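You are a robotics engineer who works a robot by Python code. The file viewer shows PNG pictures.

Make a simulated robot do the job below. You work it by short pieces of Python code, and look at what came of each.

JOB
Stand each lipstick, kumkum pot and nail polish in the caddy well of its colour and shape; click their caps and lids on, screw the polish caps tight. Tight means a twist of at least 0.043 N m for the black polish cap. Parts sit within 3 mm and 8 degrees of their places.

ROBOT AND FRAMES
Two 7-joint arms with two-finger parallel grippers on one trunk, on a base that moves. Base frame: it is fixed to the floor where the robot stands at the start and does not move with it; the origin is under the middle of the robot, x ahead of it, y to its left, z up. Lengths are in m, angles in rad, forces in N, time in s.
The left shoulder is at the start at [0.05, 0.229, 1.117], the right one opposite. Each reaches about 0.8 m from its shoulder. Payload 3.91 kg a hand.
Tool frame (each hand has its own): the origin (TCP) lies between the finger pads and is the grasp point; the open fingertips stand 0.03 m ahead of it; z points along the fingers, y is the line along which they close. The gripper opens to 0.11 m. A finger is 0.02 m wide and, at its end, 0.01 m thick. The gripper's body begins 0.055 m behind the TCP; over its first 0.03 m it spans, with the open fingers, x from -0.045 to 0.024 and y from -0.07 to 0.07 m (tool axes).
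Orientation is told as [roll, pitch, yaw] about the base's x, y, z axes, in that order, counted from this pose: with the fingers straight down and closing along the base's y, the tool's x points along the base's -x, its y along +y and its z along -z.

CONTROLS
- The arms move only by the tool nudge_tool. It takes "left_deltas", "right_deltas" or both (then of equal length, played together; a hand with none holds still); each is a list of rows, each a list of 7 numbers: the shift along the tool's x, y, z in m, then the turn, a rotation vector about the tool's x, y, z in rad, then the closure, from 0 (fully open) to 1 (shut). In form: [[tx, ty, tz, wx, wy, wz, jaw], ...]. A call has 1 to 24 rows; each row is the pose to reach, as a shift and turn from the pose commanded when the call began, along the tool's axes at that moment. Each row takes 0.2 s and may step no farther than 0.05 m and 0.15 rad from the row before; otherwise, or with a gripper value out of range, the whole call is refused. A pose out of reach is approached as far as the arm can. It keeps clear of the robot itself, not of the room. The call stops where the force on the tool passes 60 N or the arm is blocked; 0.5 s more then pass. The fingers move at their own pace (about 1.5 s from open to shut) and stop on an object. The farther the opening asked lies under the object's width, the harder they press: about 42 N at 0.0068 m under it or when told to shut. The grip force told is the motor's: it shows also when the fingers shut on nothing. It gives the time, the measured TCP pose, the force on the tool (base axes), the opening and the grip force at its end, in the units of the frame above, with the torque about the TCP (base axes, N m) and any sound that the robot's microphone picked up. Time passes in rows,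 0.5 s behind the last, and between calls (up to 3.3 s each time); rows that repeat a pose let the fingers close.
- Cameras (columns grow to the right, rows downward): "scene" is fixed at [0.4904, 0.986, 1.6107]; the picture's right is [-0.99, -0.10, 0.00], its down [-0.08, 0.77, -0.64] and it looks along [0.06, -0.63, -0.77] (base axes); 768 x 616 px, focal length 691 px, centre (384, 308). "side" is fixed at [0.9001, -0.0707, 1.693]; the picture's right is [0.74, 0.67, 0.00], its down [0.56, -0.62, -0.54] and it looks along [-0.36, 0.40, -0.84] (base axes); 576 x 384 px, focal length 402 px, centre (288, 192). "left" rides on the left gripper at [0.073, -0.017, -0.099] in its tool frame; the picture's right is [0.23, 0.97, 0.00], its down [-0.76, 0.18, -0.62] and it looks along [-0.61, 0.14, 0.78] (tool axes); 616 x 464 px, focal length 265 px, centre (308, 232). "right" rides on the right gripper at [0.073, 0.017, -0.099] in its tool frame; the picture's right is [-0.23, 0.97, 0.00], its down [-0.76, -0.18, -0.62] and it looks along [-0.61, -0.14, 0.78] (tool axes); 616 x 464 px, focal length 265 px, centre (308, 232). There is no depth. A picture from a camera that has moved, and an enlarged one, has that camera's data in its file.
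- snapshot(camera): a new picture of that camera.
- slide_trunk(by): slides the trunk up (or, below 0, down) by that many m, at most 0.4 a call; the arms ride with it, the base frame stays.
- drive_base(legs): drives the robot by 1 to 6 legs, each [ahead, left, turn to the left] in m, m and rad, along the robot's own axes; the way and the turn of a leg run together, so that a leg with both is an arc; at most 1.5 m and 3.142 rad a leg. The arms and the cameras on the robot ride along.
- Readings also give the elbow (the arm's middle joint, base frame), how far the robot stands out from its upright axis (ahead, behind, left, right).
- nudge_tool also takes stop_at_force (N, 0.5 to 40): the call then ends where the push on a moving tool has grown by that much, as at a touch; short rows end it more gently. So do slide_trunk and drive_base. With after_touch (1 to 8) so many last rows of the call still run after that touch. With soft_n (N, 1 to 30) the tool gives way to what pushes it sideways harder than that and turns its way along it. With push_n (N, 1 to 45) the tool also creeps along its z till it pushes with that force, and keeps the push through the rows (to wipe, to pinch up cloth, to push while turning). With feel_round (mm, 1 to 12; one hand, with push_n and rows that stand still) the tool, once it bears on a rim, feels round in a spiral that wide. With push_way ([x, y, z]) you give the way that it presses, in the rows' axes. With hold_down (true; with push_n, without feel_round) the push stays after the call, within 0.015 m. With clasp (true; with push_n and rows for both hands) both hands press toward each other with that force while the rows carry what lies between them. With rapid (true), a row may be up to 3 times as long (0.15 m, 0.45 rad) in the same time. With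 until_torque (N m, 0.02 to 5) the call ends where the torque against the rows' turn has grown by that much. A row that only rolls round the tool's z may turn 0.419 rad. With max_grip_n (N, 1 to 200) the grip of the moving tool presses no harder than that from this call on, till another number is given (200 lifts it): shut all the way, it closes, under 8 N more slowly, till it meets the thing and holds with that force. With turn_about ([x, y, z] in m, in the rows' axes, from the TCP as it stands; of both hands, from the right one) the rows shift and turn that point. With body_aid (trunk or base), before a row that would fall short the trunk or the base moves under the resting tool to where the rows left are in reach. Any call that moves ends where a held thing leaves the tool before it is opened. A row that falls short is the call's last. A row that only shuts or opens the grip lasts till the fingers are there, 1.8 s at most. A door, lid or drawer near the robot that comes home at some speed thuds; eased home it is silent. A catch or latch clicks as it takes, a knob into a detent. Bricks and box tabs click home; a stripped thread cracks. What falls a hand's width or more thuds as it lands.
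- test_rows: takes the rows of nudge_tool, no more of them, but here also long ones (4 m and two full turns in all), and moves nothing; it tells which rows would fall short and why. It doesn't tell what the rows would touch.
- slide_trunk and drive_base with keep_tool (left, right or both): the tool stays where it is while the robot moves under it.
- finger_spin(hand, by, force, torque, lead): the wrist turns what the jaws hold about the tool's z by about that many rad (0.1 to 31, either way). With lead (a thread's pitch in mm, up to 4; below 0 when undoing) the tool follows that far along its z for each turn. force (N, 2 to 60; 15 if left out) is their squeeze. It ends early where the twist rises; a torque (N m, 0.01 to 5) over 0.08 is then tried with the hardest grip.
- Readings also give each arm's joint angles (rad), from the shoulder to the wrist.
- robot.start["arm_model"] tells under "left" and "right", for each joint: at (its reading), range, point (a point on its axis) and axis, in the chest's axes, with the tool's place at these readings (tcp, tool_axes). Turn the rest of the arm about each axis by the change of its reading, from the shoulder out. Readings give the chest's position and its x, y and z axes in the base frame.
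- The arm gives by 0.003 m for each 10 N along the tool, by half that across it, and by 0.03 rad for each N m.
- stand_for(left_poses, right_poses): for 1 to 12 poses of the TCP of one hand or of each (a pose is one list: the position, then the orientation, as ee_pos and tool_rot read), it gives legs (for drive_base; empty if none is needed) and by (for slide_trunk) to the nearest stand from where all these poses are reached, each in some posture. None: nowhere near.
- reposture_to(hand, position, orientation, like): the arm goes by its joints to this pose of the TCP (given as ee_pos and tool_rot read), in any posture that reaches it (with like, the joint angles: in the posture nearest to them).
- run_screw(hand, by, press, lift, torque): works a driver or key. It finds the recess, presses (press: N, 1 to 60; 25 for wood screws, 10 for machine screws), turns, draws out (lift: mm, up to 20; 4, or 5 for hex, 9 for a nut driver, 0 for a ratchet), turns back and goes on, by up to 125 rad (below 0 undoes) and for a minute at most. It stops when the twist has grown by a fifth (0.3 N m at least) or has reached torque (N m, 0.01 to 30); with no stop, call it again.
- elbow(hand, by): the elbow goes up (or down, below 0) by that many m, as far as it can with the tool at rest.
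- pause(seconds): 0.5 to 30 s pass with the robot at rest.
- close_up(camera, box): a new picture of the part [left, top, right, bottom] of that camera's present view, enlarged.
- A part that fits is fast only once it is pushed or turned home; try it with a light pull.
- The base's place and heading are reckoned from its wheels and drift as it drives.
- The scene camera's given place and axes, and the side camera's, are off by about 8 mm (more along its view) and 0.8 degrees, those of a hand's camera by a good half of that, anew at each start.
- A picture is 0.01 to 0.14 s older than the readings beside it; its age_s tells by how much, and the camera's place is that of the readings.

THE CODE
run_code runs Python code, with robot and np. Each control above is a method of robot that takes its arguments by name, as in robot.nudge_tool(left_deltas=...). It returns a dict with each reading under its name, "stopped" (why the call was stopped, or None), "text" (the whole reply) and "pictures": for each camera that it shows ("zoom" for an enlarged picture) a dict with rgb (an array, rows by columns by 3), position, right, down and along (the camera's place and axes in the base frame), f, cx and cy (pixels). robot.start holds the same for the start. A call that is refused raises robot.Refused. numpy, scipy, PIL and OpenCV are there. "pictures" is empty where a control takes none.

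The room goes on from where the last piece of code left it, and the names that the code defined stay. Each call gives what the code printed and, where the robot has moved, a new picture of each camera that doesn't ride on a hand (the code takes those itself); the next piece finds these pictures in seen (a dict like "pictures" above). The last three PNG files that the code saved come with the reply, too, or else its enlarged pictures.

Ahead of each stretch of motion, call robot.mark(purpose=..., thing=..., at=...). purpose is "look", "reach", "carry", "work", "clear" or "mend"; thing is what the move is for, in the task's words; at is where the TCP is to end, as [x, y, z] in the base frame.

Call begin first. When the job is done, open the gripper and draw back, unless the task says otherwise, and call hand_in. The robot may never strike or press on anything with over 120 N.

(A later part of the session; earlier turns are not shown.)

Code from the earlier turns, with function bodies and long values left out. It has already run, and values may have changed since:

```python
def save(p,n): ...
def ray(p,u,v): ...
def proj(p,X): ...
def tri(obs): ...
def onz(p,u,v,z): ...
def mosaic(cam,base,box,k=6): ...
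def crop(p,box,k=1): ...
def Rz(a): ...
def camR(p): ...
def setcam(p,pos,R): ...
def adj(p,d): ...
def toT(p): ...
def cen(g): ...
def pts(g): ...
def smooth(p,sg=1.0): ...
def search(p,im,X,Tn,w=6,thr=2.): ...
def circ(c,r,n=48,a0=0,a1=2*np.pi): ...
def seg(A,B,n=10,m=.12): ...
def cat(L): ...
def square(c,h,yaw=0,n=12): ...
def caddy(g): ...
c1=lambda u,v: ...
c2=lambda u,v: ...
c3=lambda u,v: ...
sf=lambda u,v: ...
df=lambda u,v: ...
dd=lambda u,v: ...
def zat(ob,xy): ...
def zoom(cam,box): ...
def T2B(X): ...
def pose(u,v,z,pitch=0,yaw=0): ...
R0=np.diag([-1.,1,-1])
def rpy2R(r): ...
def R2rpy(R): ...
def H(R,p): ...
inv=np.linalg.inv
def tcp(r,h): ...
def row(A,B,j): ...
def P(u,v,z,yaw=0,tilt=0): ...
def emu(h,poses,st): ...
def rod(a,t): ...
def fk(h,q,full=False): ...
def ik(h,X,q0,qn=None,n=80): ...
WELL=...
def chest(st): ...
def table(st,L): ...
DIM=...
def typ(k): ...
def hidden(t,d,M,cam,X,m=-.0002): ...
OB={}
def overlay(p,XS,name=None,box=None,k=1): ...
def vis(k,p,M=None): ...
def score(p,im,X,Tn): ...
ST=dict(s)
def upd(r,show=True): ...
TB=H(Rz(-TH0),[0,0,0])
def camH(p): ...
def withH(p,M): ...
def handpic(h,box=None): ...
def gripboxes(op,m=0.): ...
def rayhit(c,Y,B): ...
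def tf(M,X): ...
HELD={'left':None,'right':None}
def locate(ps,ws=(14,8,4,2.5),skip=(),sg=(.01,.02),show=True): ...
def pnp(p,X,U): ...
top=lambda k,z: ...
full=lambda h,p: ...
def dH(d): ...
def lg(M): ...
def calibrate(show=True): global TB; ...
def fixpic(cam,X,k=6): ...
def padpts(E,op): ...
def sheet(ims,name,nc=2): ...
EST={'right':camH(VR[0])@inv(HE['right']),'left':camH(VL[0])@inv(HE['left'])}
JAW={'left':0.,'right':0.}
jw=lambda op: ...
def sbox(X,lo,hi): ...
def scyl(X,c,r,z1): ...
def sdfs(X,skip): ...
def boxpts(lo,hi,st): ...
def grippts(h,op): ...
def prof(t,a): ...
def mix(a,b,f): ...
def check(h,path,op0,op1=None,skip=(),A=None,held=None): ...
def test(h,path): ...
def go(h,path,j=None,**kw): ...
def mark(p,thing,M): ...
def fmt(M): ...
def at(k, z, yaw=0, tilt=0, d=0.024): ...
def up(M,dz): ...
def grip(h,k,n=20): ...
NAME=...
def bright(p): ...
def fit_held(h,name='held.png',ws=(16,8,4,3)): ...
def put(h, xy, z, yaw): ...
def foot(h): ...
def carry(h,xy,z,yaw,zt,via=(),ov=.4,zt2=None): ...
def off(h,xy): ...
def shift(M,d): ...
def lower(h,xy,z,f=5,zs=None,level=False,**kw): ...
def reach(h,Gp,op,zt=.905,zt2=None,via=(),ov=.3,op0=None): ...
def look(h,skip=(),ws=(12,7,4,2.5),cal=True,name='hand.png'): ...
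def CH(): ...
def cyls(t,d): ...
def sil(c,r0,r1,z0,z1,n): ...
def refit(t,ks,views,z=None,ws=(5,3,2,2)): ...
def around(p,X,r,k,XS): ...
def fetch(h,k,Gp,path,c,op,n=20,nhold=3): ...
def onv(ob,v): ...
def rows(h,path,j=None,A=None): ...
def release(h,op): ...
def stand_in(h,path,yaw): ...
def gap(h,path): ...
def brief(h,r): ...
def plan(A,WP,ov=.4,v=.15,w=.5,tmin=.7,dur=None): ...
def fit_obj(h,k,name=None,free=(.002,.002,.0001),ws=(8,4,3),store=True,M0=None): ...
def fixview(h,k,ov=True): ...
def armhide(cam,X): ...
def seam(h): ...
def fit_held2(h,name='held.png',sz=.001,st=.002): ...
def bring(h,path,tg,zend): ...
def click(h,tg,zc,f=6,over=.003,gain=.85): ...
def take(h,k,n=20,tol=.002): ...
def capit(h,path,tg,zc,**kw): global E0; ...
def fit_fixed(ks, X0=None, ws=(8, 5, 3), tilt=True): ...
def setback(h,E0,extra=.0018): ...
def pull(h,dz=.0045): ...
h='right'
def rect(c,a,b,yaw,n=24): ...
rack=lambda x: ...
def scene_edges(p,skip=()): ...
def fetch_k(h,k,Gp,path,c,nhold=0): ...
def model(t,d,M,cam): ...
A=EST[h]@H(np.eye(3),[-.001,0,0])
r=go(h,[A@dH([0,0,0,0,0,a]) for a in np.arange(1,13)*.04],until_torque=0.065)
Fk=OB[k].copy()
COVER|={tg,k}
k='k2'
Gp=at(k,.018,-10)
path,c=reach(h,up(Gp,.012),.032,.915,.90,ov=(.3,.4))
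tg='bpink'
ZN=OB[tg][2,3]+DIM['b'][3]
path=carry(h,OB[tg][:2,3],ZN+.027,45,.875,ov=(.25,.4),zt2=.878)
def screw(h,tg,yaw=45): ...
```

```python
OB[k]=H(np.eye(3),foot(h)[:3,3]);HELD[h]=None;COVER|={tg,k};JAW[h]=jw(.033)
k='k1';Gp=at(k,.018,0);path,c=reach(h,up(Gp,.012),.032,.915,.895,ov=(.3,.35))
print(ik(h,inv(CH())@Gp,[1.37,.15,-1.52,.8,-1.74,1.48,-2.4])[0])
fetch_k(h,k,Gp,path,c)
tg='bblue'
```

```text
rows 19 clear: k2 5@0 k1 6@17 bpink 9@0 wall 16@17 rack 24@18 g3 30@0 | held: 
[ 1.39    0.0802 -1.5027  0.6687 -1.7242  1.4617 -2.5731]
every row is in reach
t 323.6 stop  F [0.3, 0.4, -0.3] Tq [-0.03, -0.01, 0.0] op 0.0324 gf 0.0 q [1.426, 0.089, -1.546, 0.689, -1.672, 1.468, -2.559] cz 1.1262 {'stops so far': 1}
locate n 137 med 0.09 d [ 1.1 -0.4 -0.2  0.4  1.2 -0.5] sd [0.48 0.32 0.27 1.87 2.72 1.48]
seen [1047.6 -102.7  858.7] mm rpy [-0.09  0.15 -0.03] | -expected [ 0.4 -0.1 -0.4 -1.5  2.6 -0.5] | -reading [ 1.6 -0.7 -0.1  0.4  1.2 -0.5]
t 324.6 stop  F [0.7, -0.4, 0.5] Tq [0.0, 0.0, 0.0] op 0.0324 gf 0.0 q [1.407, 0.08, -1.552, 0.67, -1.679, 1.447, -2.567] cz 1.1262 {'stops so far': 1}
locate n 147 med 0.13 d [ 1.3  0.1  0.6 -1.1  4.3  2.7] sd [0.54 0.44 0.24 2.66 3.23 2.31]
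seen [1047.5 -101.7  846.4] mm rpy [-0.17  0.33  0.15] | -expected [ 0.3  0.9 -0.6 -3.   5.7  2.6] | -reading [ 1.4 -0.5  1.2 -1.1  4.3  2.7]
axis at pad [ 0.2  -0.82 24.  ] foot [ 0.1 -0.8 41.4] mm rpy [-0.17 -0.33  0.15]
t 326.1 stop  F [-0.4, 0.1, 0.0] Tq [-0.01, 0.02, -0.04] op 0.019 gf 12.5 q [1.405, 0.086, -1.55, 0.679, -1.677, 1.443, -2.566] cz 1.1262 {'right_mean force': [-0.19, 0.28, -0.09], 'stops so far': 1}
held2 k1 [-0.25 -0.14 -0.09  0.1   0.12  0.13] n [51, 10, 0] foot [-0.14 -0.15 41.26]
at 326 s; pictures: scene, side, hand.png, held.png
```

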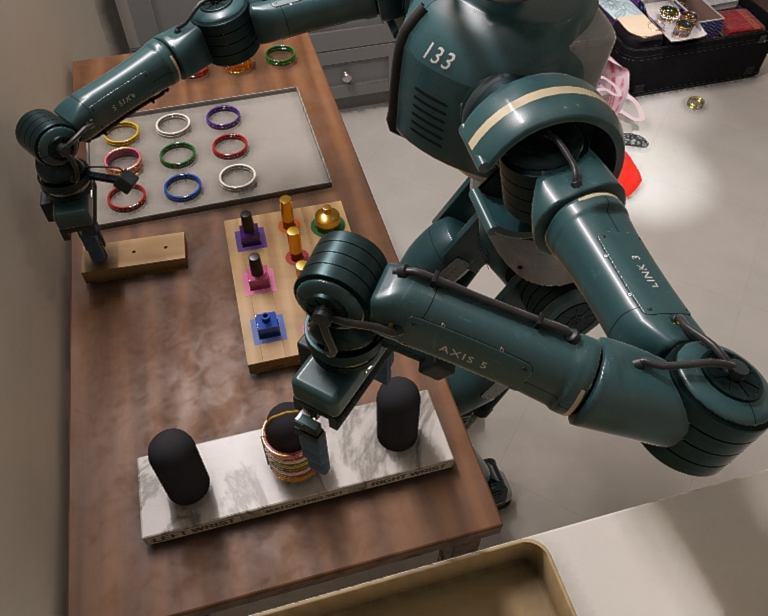

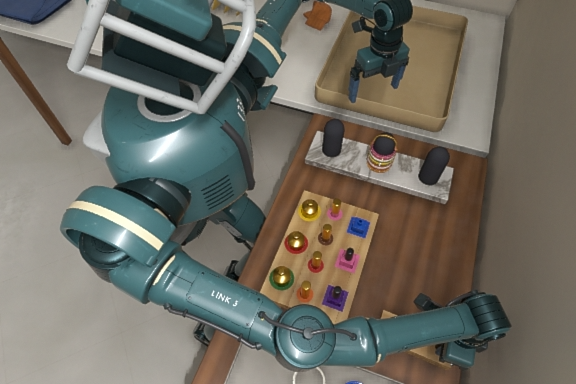

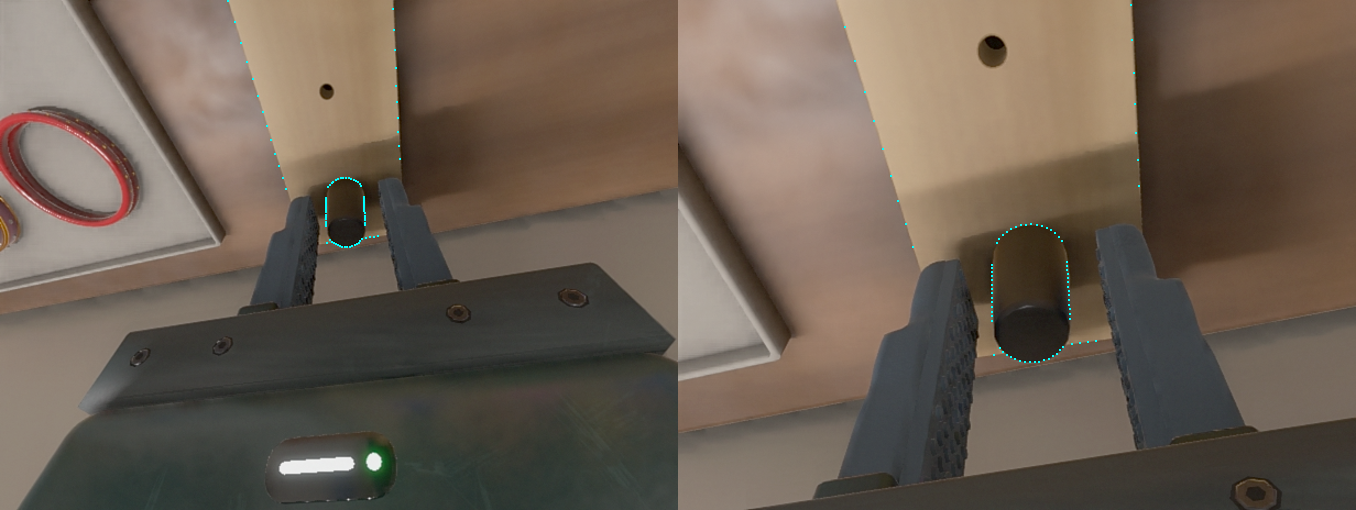

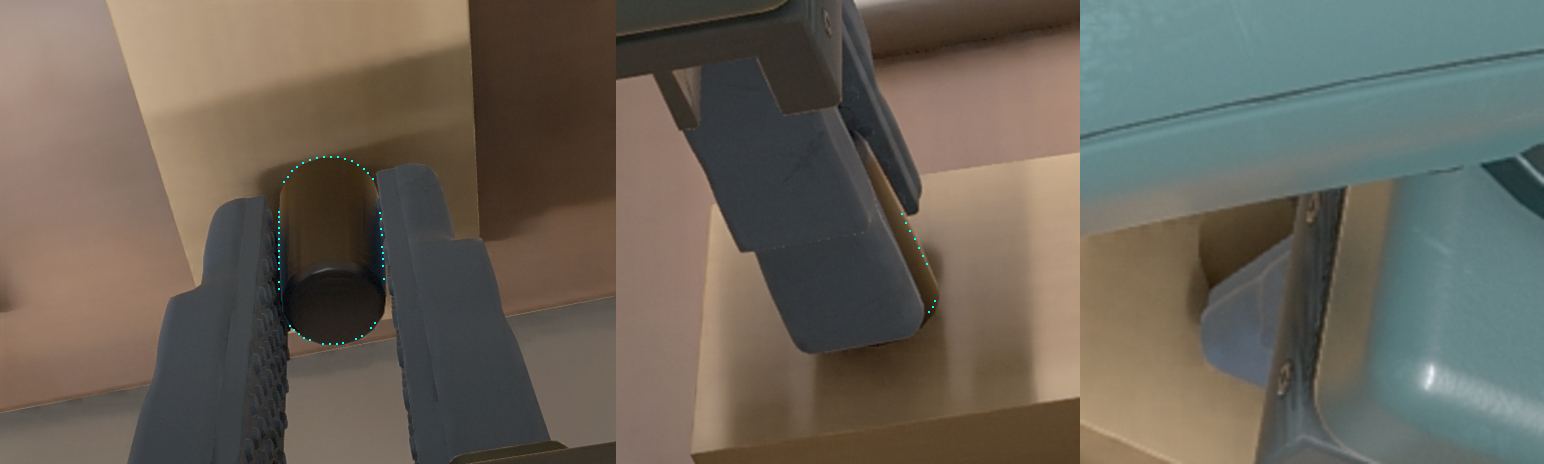

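```python
sw=[P(*WELL[tg][:2],.87,y) for y in range(45,-100,-10)];print(check(h,sw,.03,skip=[tg],A=sw[0]));gap(h,sw)
screw(h,tg)
```

```text
rows 15 clear: g1 22@13 lpink 26@13 | held: caddy -1@0 table 25@0
0.022228405816173163
gap to other hand 126, forearm 208 mm
rows 17 clear: rack 14@0 wall 15@0 | held: rack -21@0 table 4@0 bblue 4@16
gap to other hand 169, forearm 207 mm
every row is in reach
t 329.8 stop  F [0.3, 0.2, 0.8] Tq [0.02, -0.01, 0.01] op 0.019 gf 12.8 q [1.487, -0.093, -1.571, 1.487, -1.66, 1.56, -2.367] cz 1.1262 {'stops so far': 1}
locate n 235 med 0.1 d [ 0.3  0.3  0.9 -1.2 -2.5  1. ] sd [0.27 0.32 0.13 1.47 1.38 0.34]
seen [810.8 109.7 909.5] mm rpy [ 0.11 -0.57 44.98] | -expected [-0.5 -0.8  1.6  8.4 -5.7 -0.4] | -reading [ 1.5  1.3  0.4 -1.2 -2.5  1. ]
held2 k1 [ 0.07 -0.07 -0.13  0.13  0.01  0.02] n [50, 25, 0] foot [-0.07 -0.22 41.13]
fit bblue [ 0.24 -0.02  0.01] n 72
foot off mm [-0.54 -0.56] z 0.8684 lean deg [-0.33 -0.48] yaw 44.97
t 332.2 stop stopped in row 10 (right hand): the force on the tool changed by as much as was asked; the commanded pose now  F [-0.6, -0.2, -0.6] Tq [0.0, -0.01, 0.0] op 0.019 gf 12.9 q [1.442, -0.094, -1.62, 1.473, -1.7, 1.513, -2.372] cz 1.1262 {'stops so far': 1}
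locate n 202 med 0.11 d [ 1.   0.3 -0.9 -1.1 -2.9  0.2] sd [0.24 0.27 0.1  1.5  1.43 0.34]
seen [810.8 109.4 878.5] mm rpy [ 0.1  -0.6  44.93] | -expected [ 1.3  0.2 -0.8 -1.1 -2.9  0.2] | -reading [ 1.3  0.2 -0.8 -1.1 -2.9  0.2]
foot off mm [-0.49 -0.88] z 0.8374 lean deg [-0.36 -0.49] yaw 44.93
Traceback (most recent call last):
  File "code84", line 3, in <module>
    screw(h,tg)
    ~~~~~^^^^^^
  File "code82", line 8, in screw
    assert .8305<foot(h)[2,3]<.8335 and np.linalg.norm(foot(h)[:2,3]-OB[tg][:2,3])<.0016
           ^^^^^^^^^^^^^^^^^^^^^^^^^^^^^^^^^^^^^^^^^^^^^^^^^^^^^^^^^^^^^^^^^^^^^^^^^^^^^
AssertionError
at 332 s; pictures: scene, side, over.png
```

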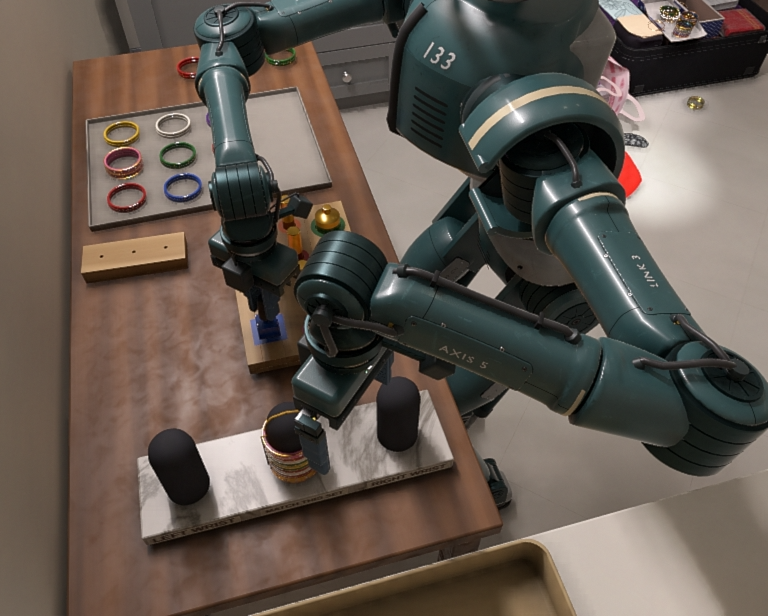

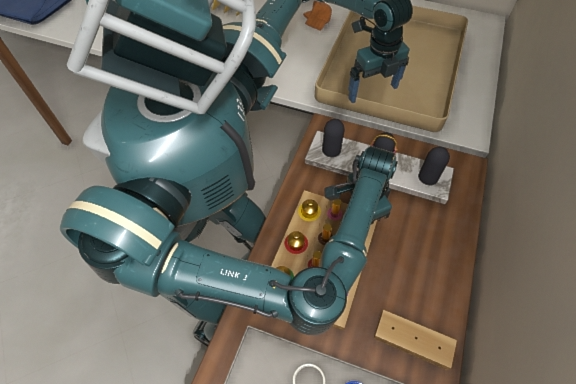

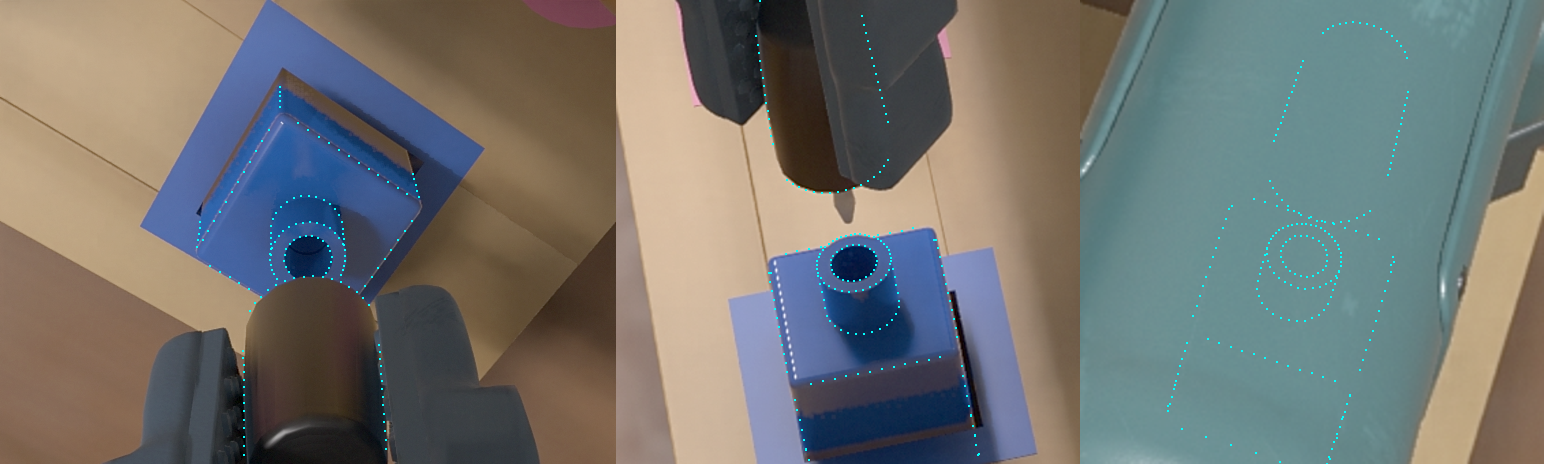

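```python
look(h,name=None,cal=False,skip=[tg]);fit_held2(h,None);sheet([fit_obj(h,tg)]+fixview(h,tg),'over.png',3);off(h,OB[tg][:2,3]);print((OB[tg][:2,3]-WELL[tg][:2])*1000)
```

```text
locate n 203 med 0.11 d [ 0.3  0.1 -0.5 -0.5 -3.3  0.2] sd [0.24 0.25 0.11 1.4  1.42 0.35]
seen [810.8 109.4 878.6] mm rpy [ 0.11 -0.64 44.93] | -expected [-0.  -0.   0.   0.6 -0.4  0. ] | -reading [ 1.3  0.2 -0.8 -0.5 -3.3  0.2]
held2 k1 [ 0.08 -0.12  0.12  0.02 -0.23  0.02] n [24, 20, 0] foot [ 0.   -0.35 41.25]
fit bblue [-0.55 -0.54 -0.01] n 26
foot off mm [ 0.09 -0.5 ] z 0.8373 lean deg [-0.39 -0.53] yaw 44.93
[ 0.0593 -0.8258]
at 332 s; pictures: over.png
```

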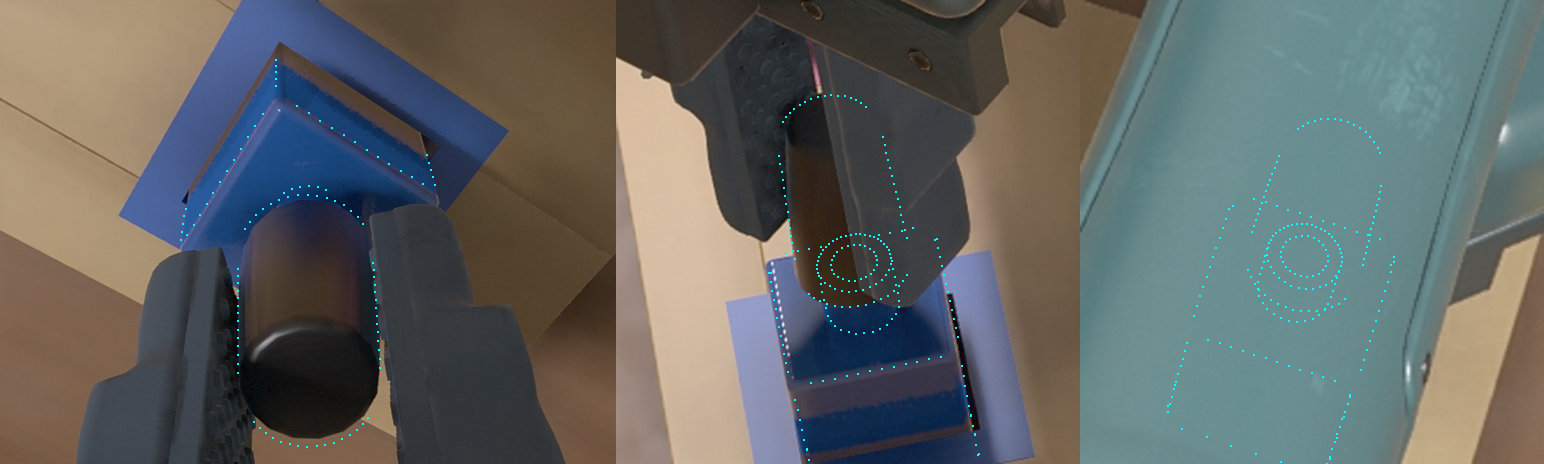

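```python
k,M0=HELD[h];c_=H(np.eye(3),[0,0,.029]);HELD[h]=(k,c_@dH([0,0,0,0,-.06,0])@inv(c_)@M0)
fit_held2(h,None,sz=.001,st=.05);fit_held2(h,sz=.001,st=.05);off(h,OB[tg][:2,3]);print(fmt(HELD[h][1]))
X=foot(h)[:3,3];p=bright(fixpic('scene',X));p['rgb']=(p['rgb']/255)**.75*255
sheet([around(p,X,130,3,[vis(k,p,foot(h)),vis(tg,p)]),around(p,X,130,3,[])],'o1.png')
```

```text
held2 k1 [  0.08   0.09  -0.2    0.09 -15.97   2.48] n [44, 26, 0] foot [-0.93 -0.26 41.01]
held2 k1 [ 0.01 -0.    0.01  0.09  0.03  2.91] n [48, 26, 0] foot [-0.92 -0.27 41.03]
foot off mm [0.68 0.2 ] z 0.8375 lean deg [-3.49 -3.57] yaw 44.61
[-0.9 -0.3 41. ] mm rpy [ 0.02 -4.36  0.31]
at 332 s; pictures: held.png, o1.png
```

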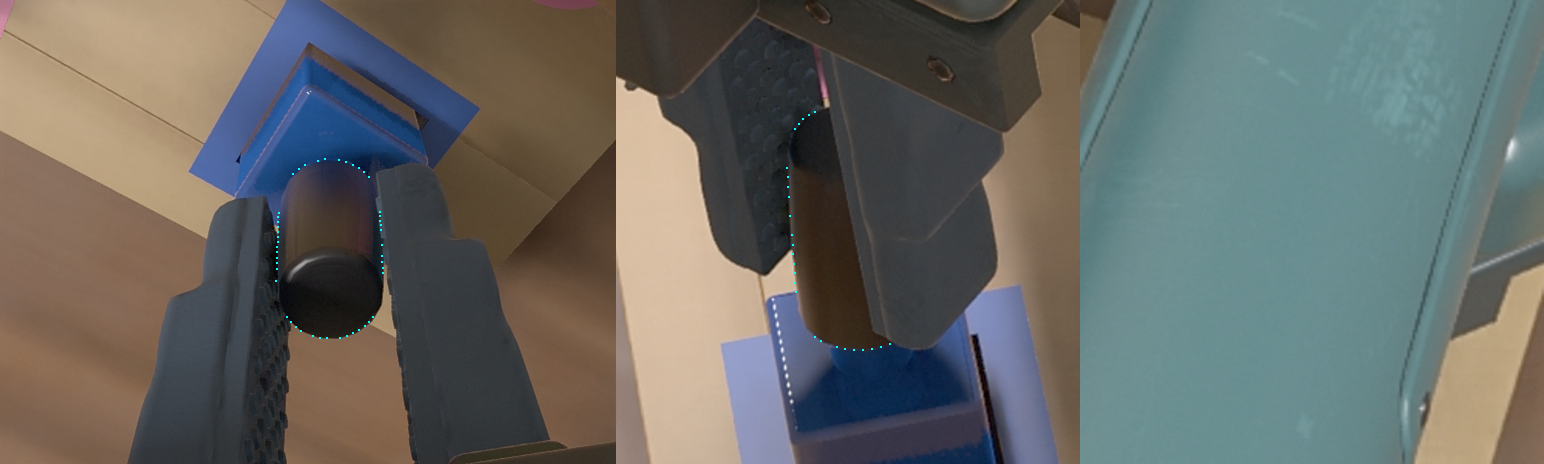

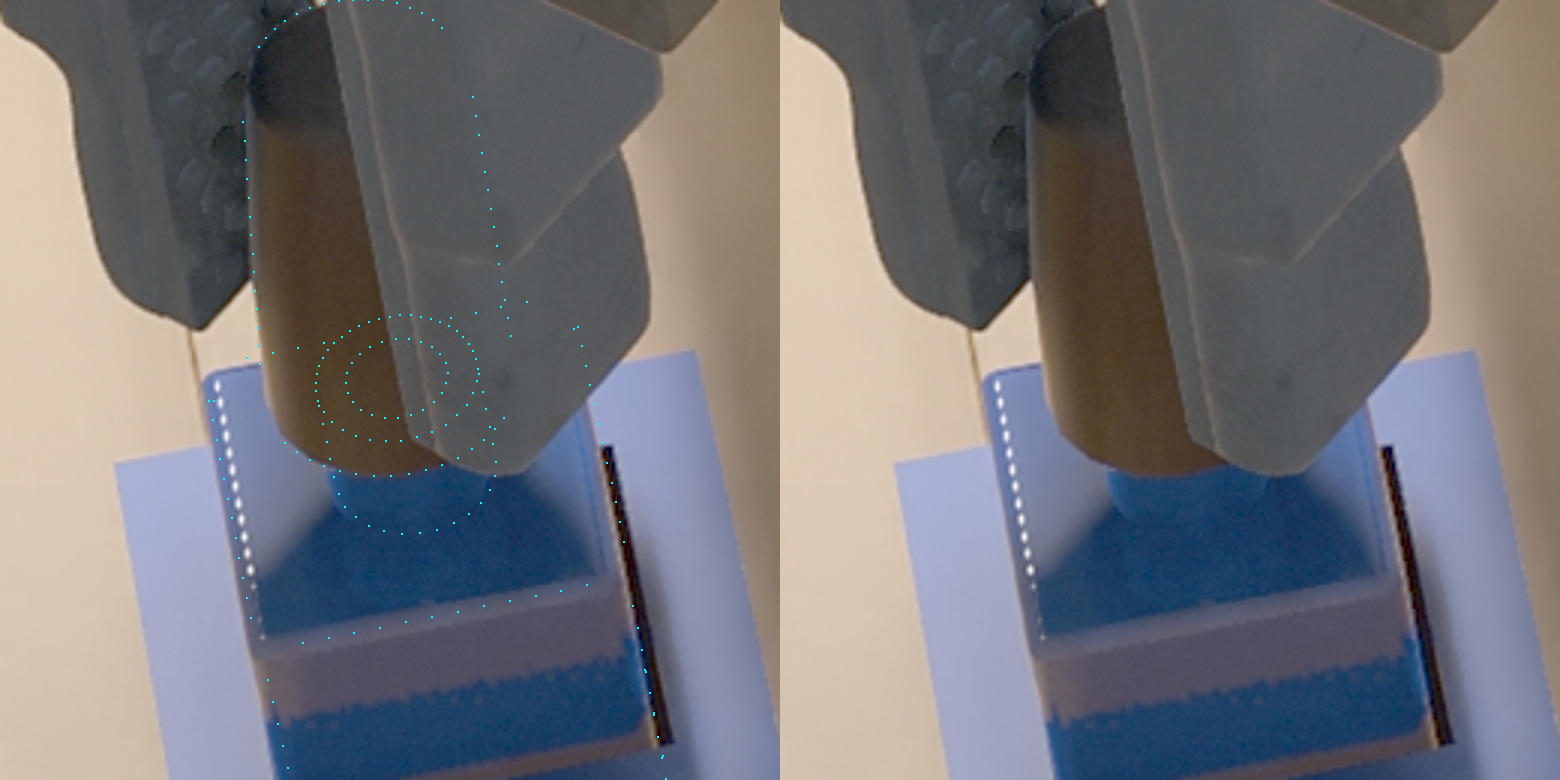

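```python
OB[tg][:2,3]+=[.00055,.00054]
F=foot(h);xy=OB[tg][:2,3]
B=put(h,xy,.8392,45)
mark('mend',NAME[k],put(h,xy,.832,45))
path=plan(EST[h],[B],dur=[.8]);print([((M@HELD[h][1])[:3,3]*1000).round(1) for M in path]);check(h,path,.019,skip=[tg])
assert test(h,path)
go(h,path);look(h,name=None,cal=False,skip=[tg]);fit_held2(h,None,sz=.0005,st=.02)
sheet([fit_obj(h,tg,store=False)]+fixview(h,tg),'over.png',3);off(h,xy)
```

```text
[array([811.8, 110.3, 837.8]), array([811.8, 110.4, 838.3]), array([811.8, 110.5, 838.9]), array([811.7, 110.6, 839.2])]
rows 4 clear: g1 28@0 | held: caddy 8@0
every row is in reach
t 333.5 stop  F [1.0, -0.8, -1.1] Tq [-0.04, 0.02, 0.02] op 0.019 gf 12.2 q [1.447, -0.152, -1.618, 1.367, -1.639, 1.58, -2.423] cz 1.1262 {'stops so far': 1}
locate n 219 med 0.09 d [ 0.2  1.6 -0.  -2.6  0.3  2.2] sd [0.21 0.24 0.08 1.28 1.17 0.29]
seen [812.3 113.3 880.1] mm rpy [-0.34  4.47 44.92] | -expected [-0.9  1.1 -0.1 -6.  -3.5 -1. ] | -reading [ 1.   1.8 -0.1 -2.6  0.3  2.2]
held2 k1 [ 0.16 -0.01 -0.32  0.04 -2.98  1.13] n [43, 19, 0] foot [-0.8  -0.28 40.7 ]
fit bblue [-0.53 -0.46 -0.  ] n 33
foot off mm [-0.79  0.75] z 0.8394 lean deg [-0.32  0.23] yaw 44.57
at 333 s; pictures: scene, side, over.png
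```

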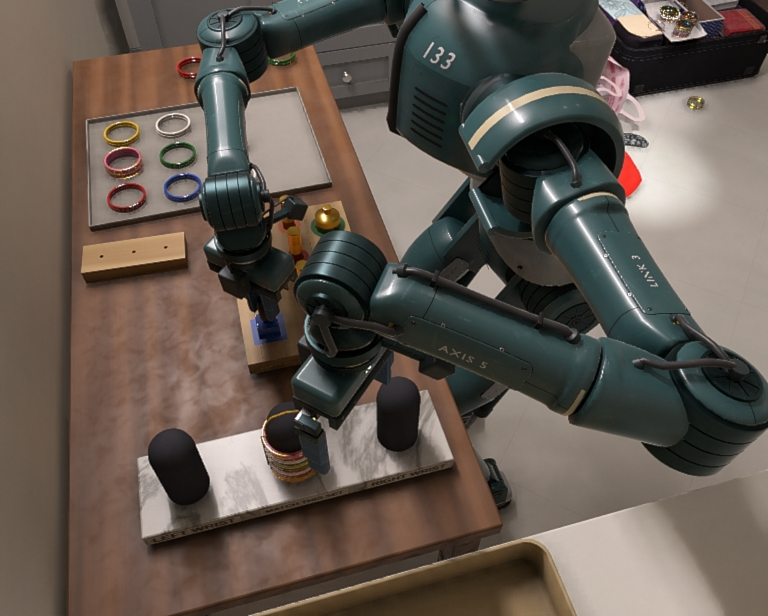

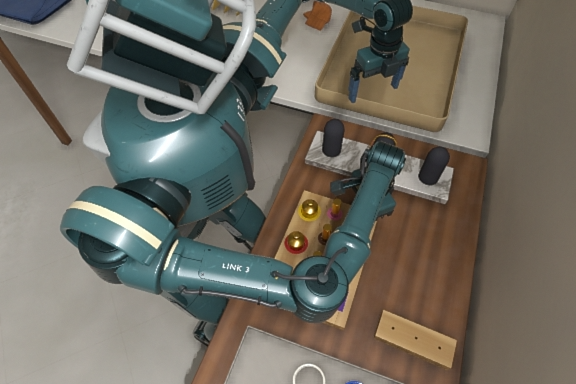

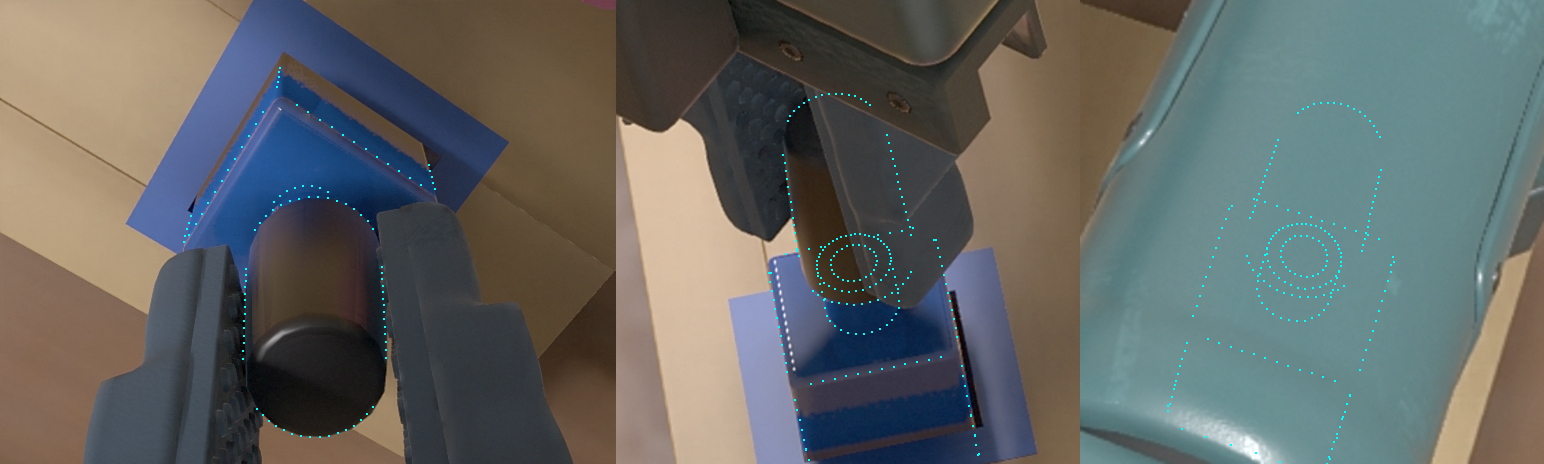

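```python
F=foot(h);xy2=F[:2,3]+.75*(xy-F[:2,3])
r=lower(h,xy2,.83,f=2.5,zs=[0,-.0005,-.002,-.004,-.006,-.008,-.0095])
look(h,name=None,cal=False,skip=[tg]);fit_held2(h,None,sz=.0005,st=.03)
sheet([fit_obj(h,tg,store=False)]+fixview(h,tg),'over.png',3);off(h,xy)
```

```text
t 335.5 stop stopped in row 7 (right hand): the force on the tool changed by as much as was asked; the commanded pose now l F [-0.2, 0.3, -0.1] Tq [-0.03, 0.01, -0.01] op 0.019 gf 12.5 q [1.435, -0.152, -1.628, 1.36, -1.648, 1.566, -2.429] cz 1.1262 {'stops so far': 1}
locate n 194 med 0.11 d [ 0.8  0.5 -0.2 -1.4 -1.1  2.1] sd [0.21 0.23 0.09 1.25 1.23 0.33]
seen [813.6 112.8 872.9] mm rpy [-0.35  4.36 44.91] | -expected [ 0.9  0.4 -0.2 -1.4 -1.1  2.1] | -reading [ 0.9  0.4 -0.2 -1.4 -1.1  2.1]
held2 k1 [-0.13  0.04  0.12  0.03  9.19  0.9 ] n [47, 20, 0] foot [-0.78 -0.24 40.83]
fit bblue [-0.16 -0.05 -0.  ] n 22
foot off mm [0.6  0.27] z 0.8322 lean deg [-0.04  0.54] yaw 44.51
at 336 s; pictures: scene, side, over.png
```

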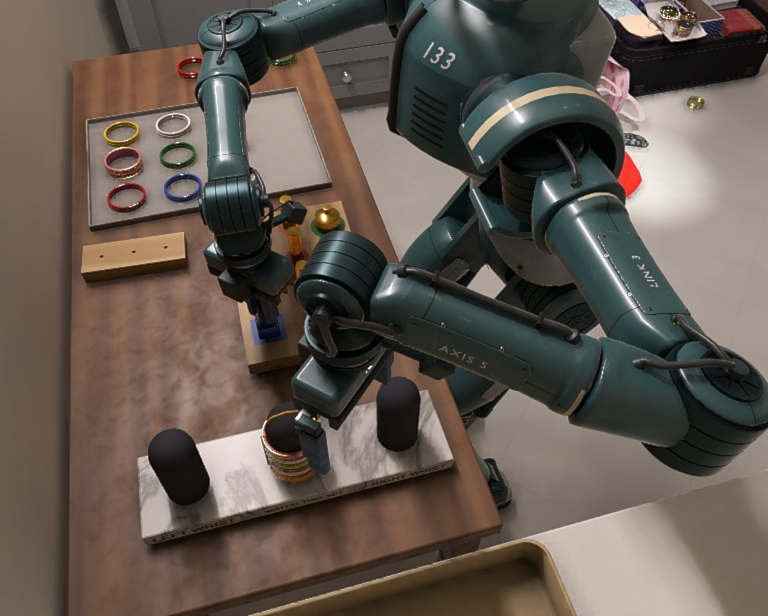

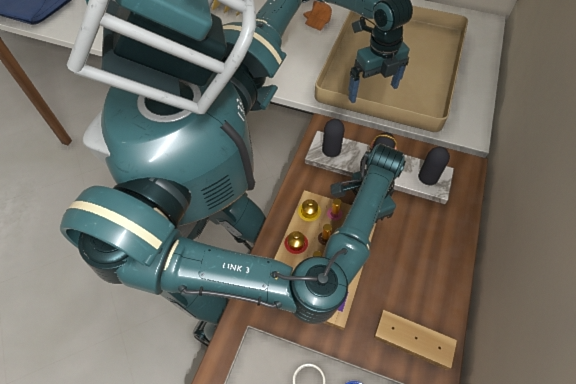

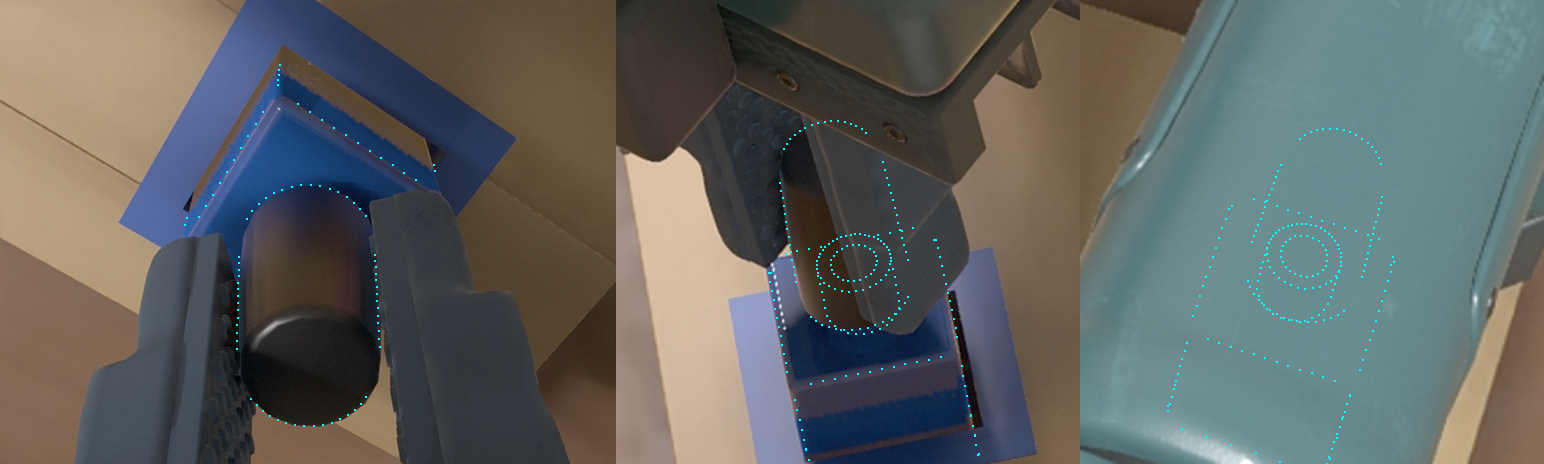

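```python
F=foot(h);xy3=.6*F[:2,3]+.4*np.array(WELL[tg][:2]);B=P(*xy3,F[2,3]+.042,45)
mark('mend',NAME[k],B)
go(h,[EST[h]]+plan(EST[h],[B],dur=[.8]),jw(.027),max_grip_n=200)
HELD[h]=(k,inv(EST[h])@F);look(h,name=None,cal=False,skip=[tg]);HELD[h]=(k,inv(EST[h])@F);fit_held2(h,'over.png',sz=.001,st=.03);off(h,WELL[tg])
assert np.abs(HELD[h][1][:2,3]).max()<.0015 and np.abs(foot(h)[:2,2]).max()<.03 and .8305<foot(h)[2,3]<.8335
mark('work',NAME[k],up(EST[h],-.005))
r=upd(robot.finger_spin(hand=h,by=15.0,force=15,torque=0.07,lead=2.5),False);brief(h,r)
EST[h]=TB@tcp(ST,h);look(h,skip=[tg],cal=False,name=None)
HELD[h]=(k,inv(EST[h])@H(np.eye(3),[*WELL[tg][:2],.827]))
fit_held2(h,None,sz=.002,st=.01);fit_held2(h,sz=.002,st=.01);off(h,WELL[tg])
```

```text
t 337.2 stop  F [1.2, -0.7, 0.9] Tq [0.02, 0.02, -0.04] op 0.0271 gf 0.1 q [1.436, -0.105, -1.628, 1.454, -1.696, 1.511, -2.388] cz 1.1262 {'stops so far': 1}
locate n 185 med 0.1 d [ 0.1 -0.   0.3 -1.4 -0.2  0.8] sd [0.22 0.28 0.1  1.58 1.3  0.35]
seen [811.3 110.6 873.9] mm rpy [-0.03  0.1  45.3 ] | -expected [-0.5 -0.2 -0.3 -1.7  0.9  5.3] | -reading [ 0.7 -0.   0.8 -1.4 -0.2  0.8]
held2 k1 [ 0.23 -0.08  0.1  -0.08 -6.28  0.2 ] n [50, 31, 0] foot [-0.79 -0.65 41.8 ]
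foot off mm [ 1.18 -0.17] z 0.8321 lean deg [-0.29  0.28] yaw 44.5
t 369.8 stop the twist at the wrist rose to the torque asked for F [-0.9, 0.7, -0.4] Tq [0.02, 0.02, 0.03] op 0.0305 gf 0.0 q [1.454, -0.117, -1.66, 1.442, -1.676, 1.492, -0.105] cz 1.1262 {'right_mean force': [-0.05, -0.22, 0.12], 'stops so far': 1, 'fingers rolled': 12.689, 'strokes': 6}
locate n 221 med 0.14 d [ 0.   2.1 -0.5  1.  -1.5  1.4] sd [0.25 0.22 0.16 1.3  1.41 0.37]
seen [811.4 111.9 870. ] mm rpy [ -0.11  -0.51 -85.41] | -expected [ 0.3  2.2 -0.5  1.  -1.5  1.4] | -reading [ 0.3  2.2 -0.5  1.  -1.5  1.4]
held2 k1 [-0.23  0.01 -0.05  0.02 -0.64 -0.1 ] n [48, 0, 0] foot [-0.91 -0.24 42.91]
held2 k1 [-0.02 -0.02  0.02  0.05  0.02 -0.13] n [48, 0, 0] foot [-0.93 -0.26 42.94]
foot off mm [ 0.01 -0.26] z 0.827 lean deg [0.   0.04] yaw 0.01
at 370 s; pictures: scene, side, over.png, held.png
```

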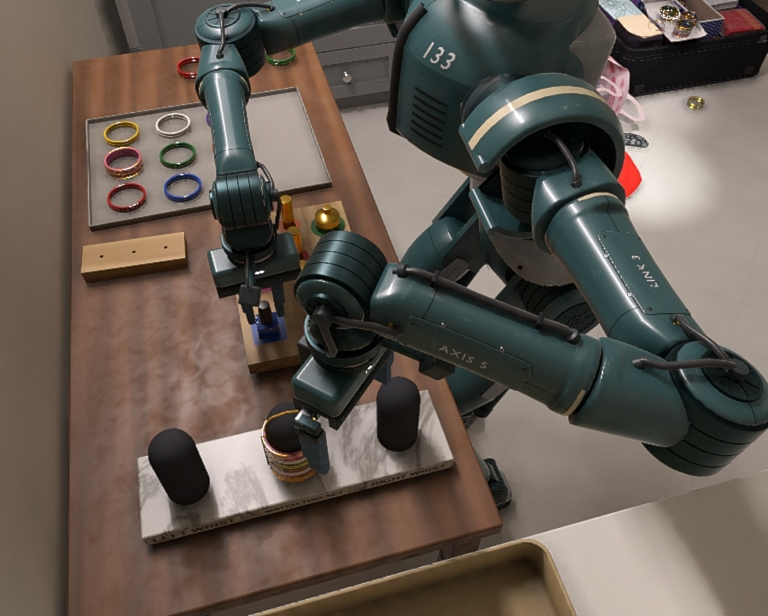

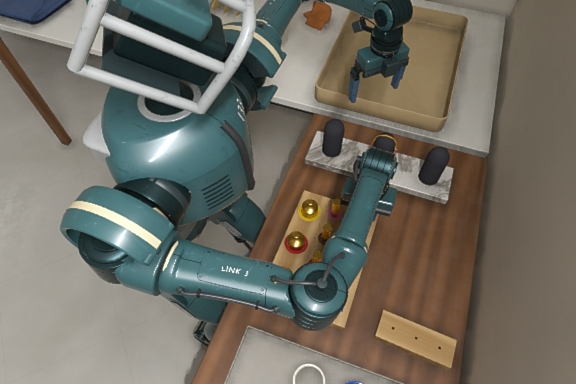

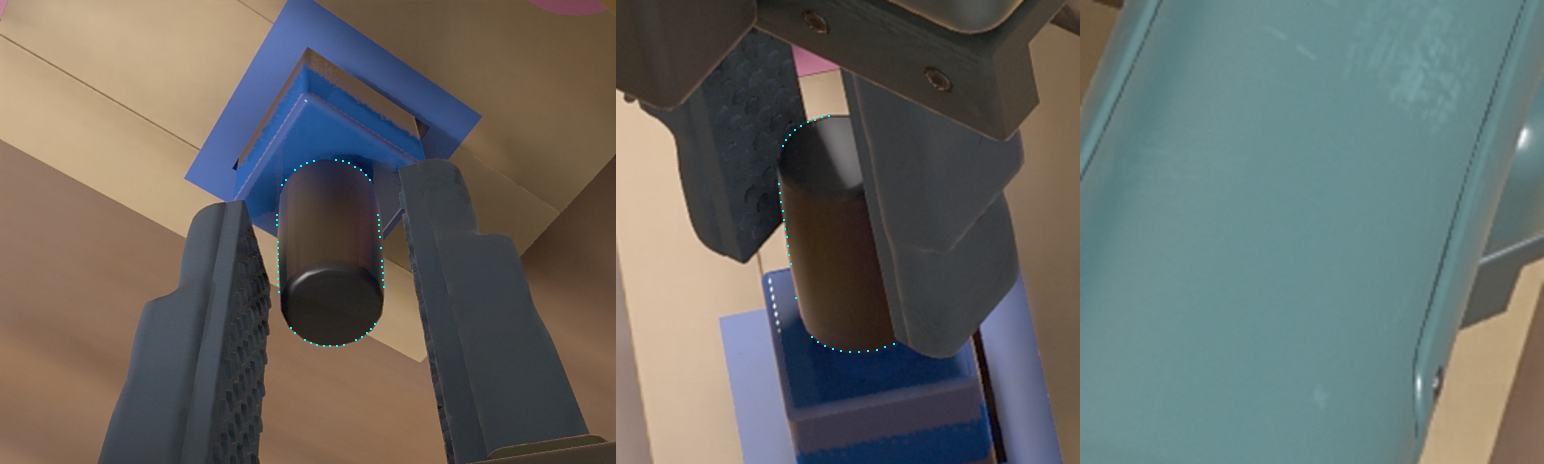

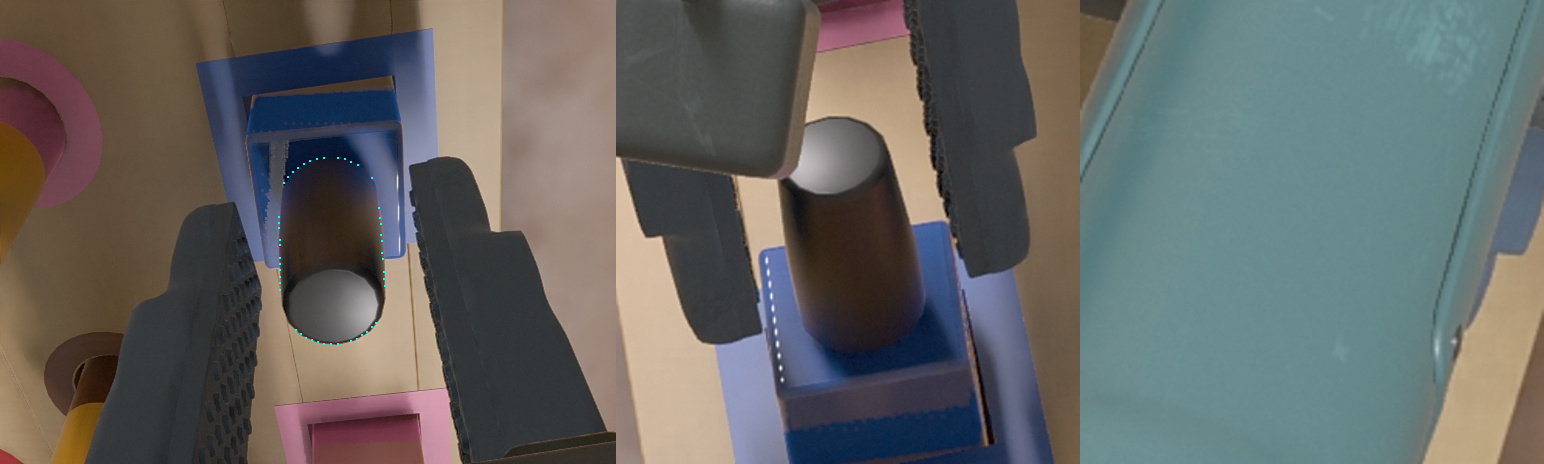

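```python
OB[k]=H(np.eye(3),foot(h)[:3,3]);HELD[h]=None;COVER|={tg,k};JAW[h]=jw(.036)
Pk=P(.78,-.25,1.0,-60);path=plan(EST[h],[up(EST[h],.07),Pk],ov=.3);c=check(h,path,.031,.036)
print(c,len(path))
assert test(h,path) and c>.003
mark('clear',NAME[k],Pk);r=go(h,path,[jw(.036)]*5+[0.]*(len(path)-5),max_grip_n=200)
p=zoom('scene',[200,180,410,380]);save(p,'fin1.png')
p=zoom('side',[250,180,390,335]);save(p,'fin2.png')
```

```text
rows 15 clear: k1 5@0 bblue 10@0 g1 22@0 lpink 26@0 | held: 
0.005243306601918537 15
every row is in reach
t 373.3 stop  F [0.1, 0.3, -0.1] Tq [0.01, 0.0, -0.04] op 0.1096 gf 0.0 q [1.595, 1.107, -1.361, 2.231, -1.421, 1.74, -0.979] cz 1.1262 {'stops so far': 1}
at 373 s; pictures: scene, side, fin1.png, fin2.png
```

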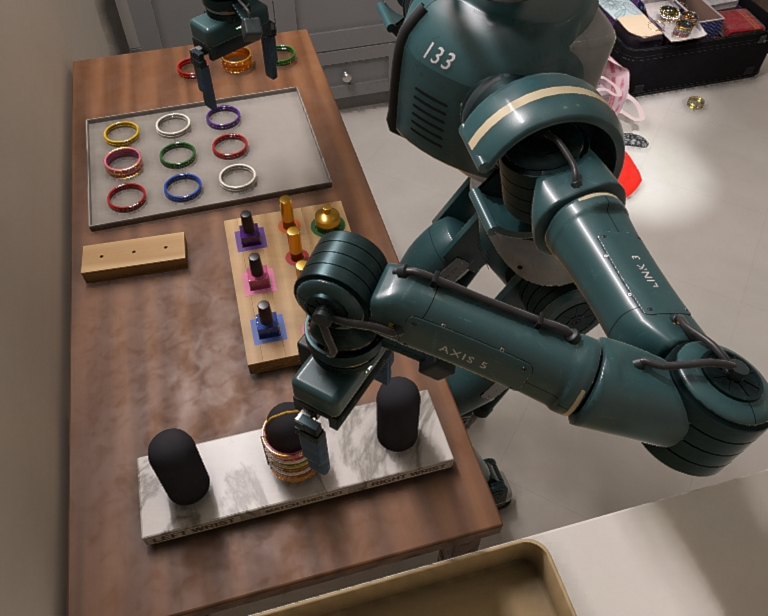

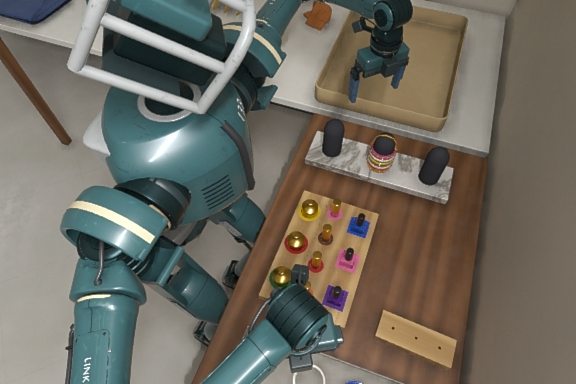

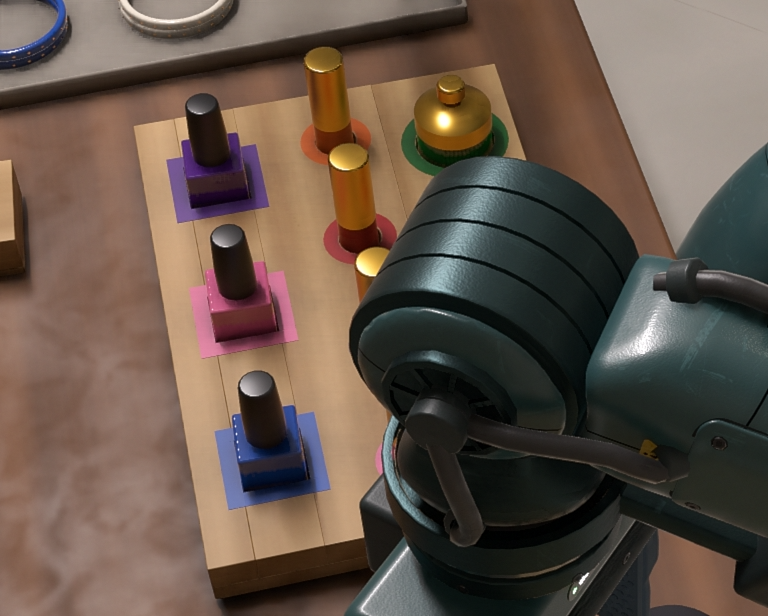

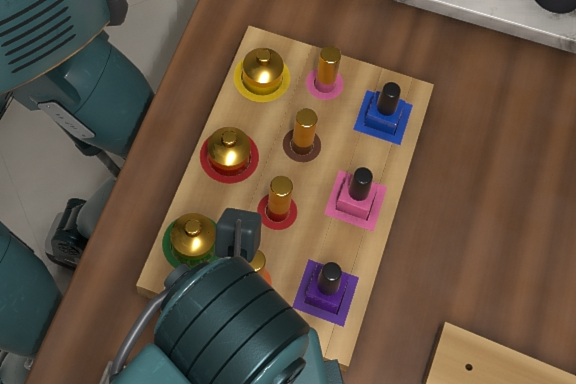

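```python
for pr in (['bblue','k1'],['bpink','k2'],['bpur','k3']):
    try: fit_fixed(pr,ws=(3,2,2))
    except Exception as e: print(pr,e)
p=zoom('scene',[215,195,335,355]);save(p,'fin1.png')
p=robot.snapshot(camera='left')['pictures']['left'];save(p,'fin2.png')
p=robot.snapshot(camera='right')['pictures']['right'];save(p,'fin3.png')
```

```text
['bblue', 'k1'] shift mm [-0.36  0.32  0.2 ] turn deg [ 0.12  0.4  -0.83] n [19, 48, 30, 43] | off well [0.25 0.04] z [0.7925, 0.8272]
['bpink', 'k2'] shift mm [-0.42  0.76  0.67] turn deg [ 0.35  0.53 -0.65] n [18, 48, 36, 44] | off well [-0.15 -0.14] z [0.7931, 0.8272]
['bpur', 'k3'] shift mm [-0.3   0.41  0.33] turn deg [ 0.14  0.02 -0.93] n [18, 41, 23, 33] | off well [ 0.08 -0.29] z [0.7926, 0.8272]
at 373 s; pictures: fin1.png, fin2.png, fin3.png
```

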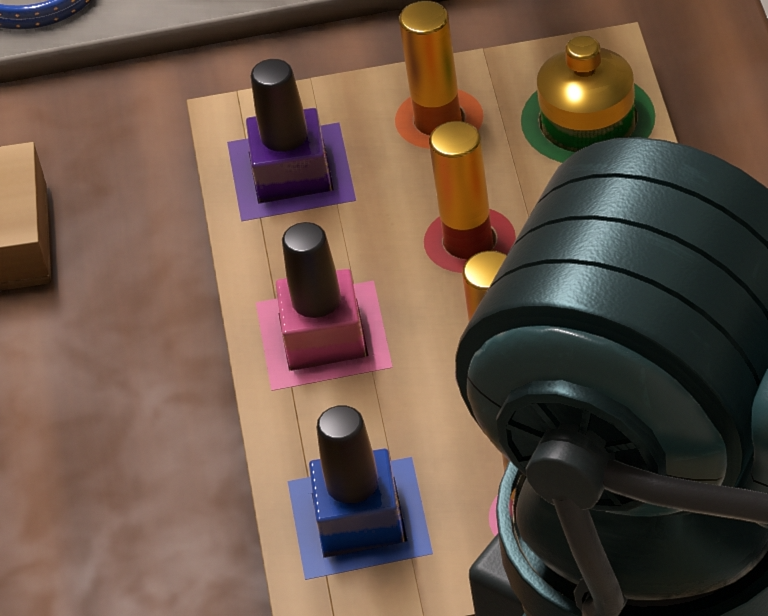

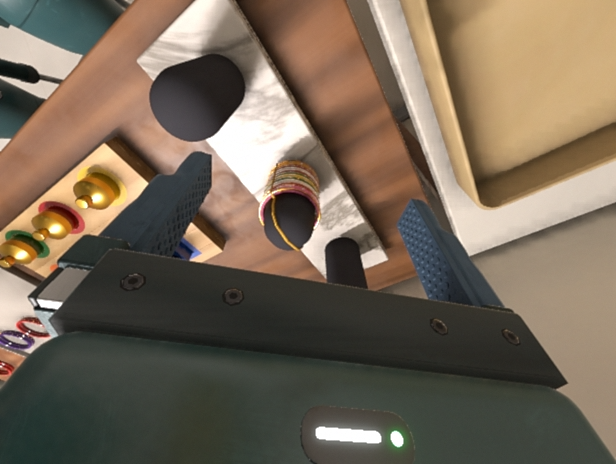

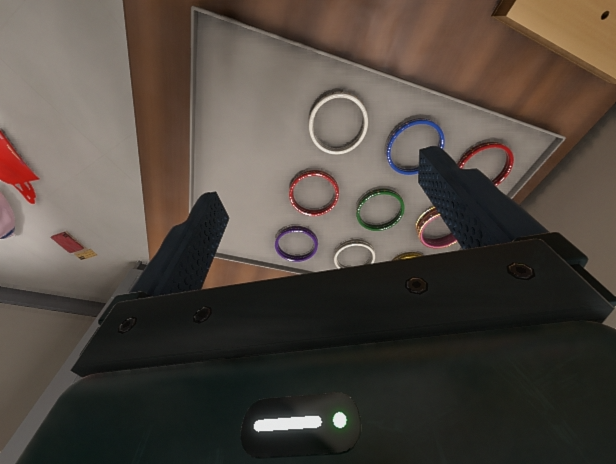

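Request:
hand_in()

```text
Handed in.
```

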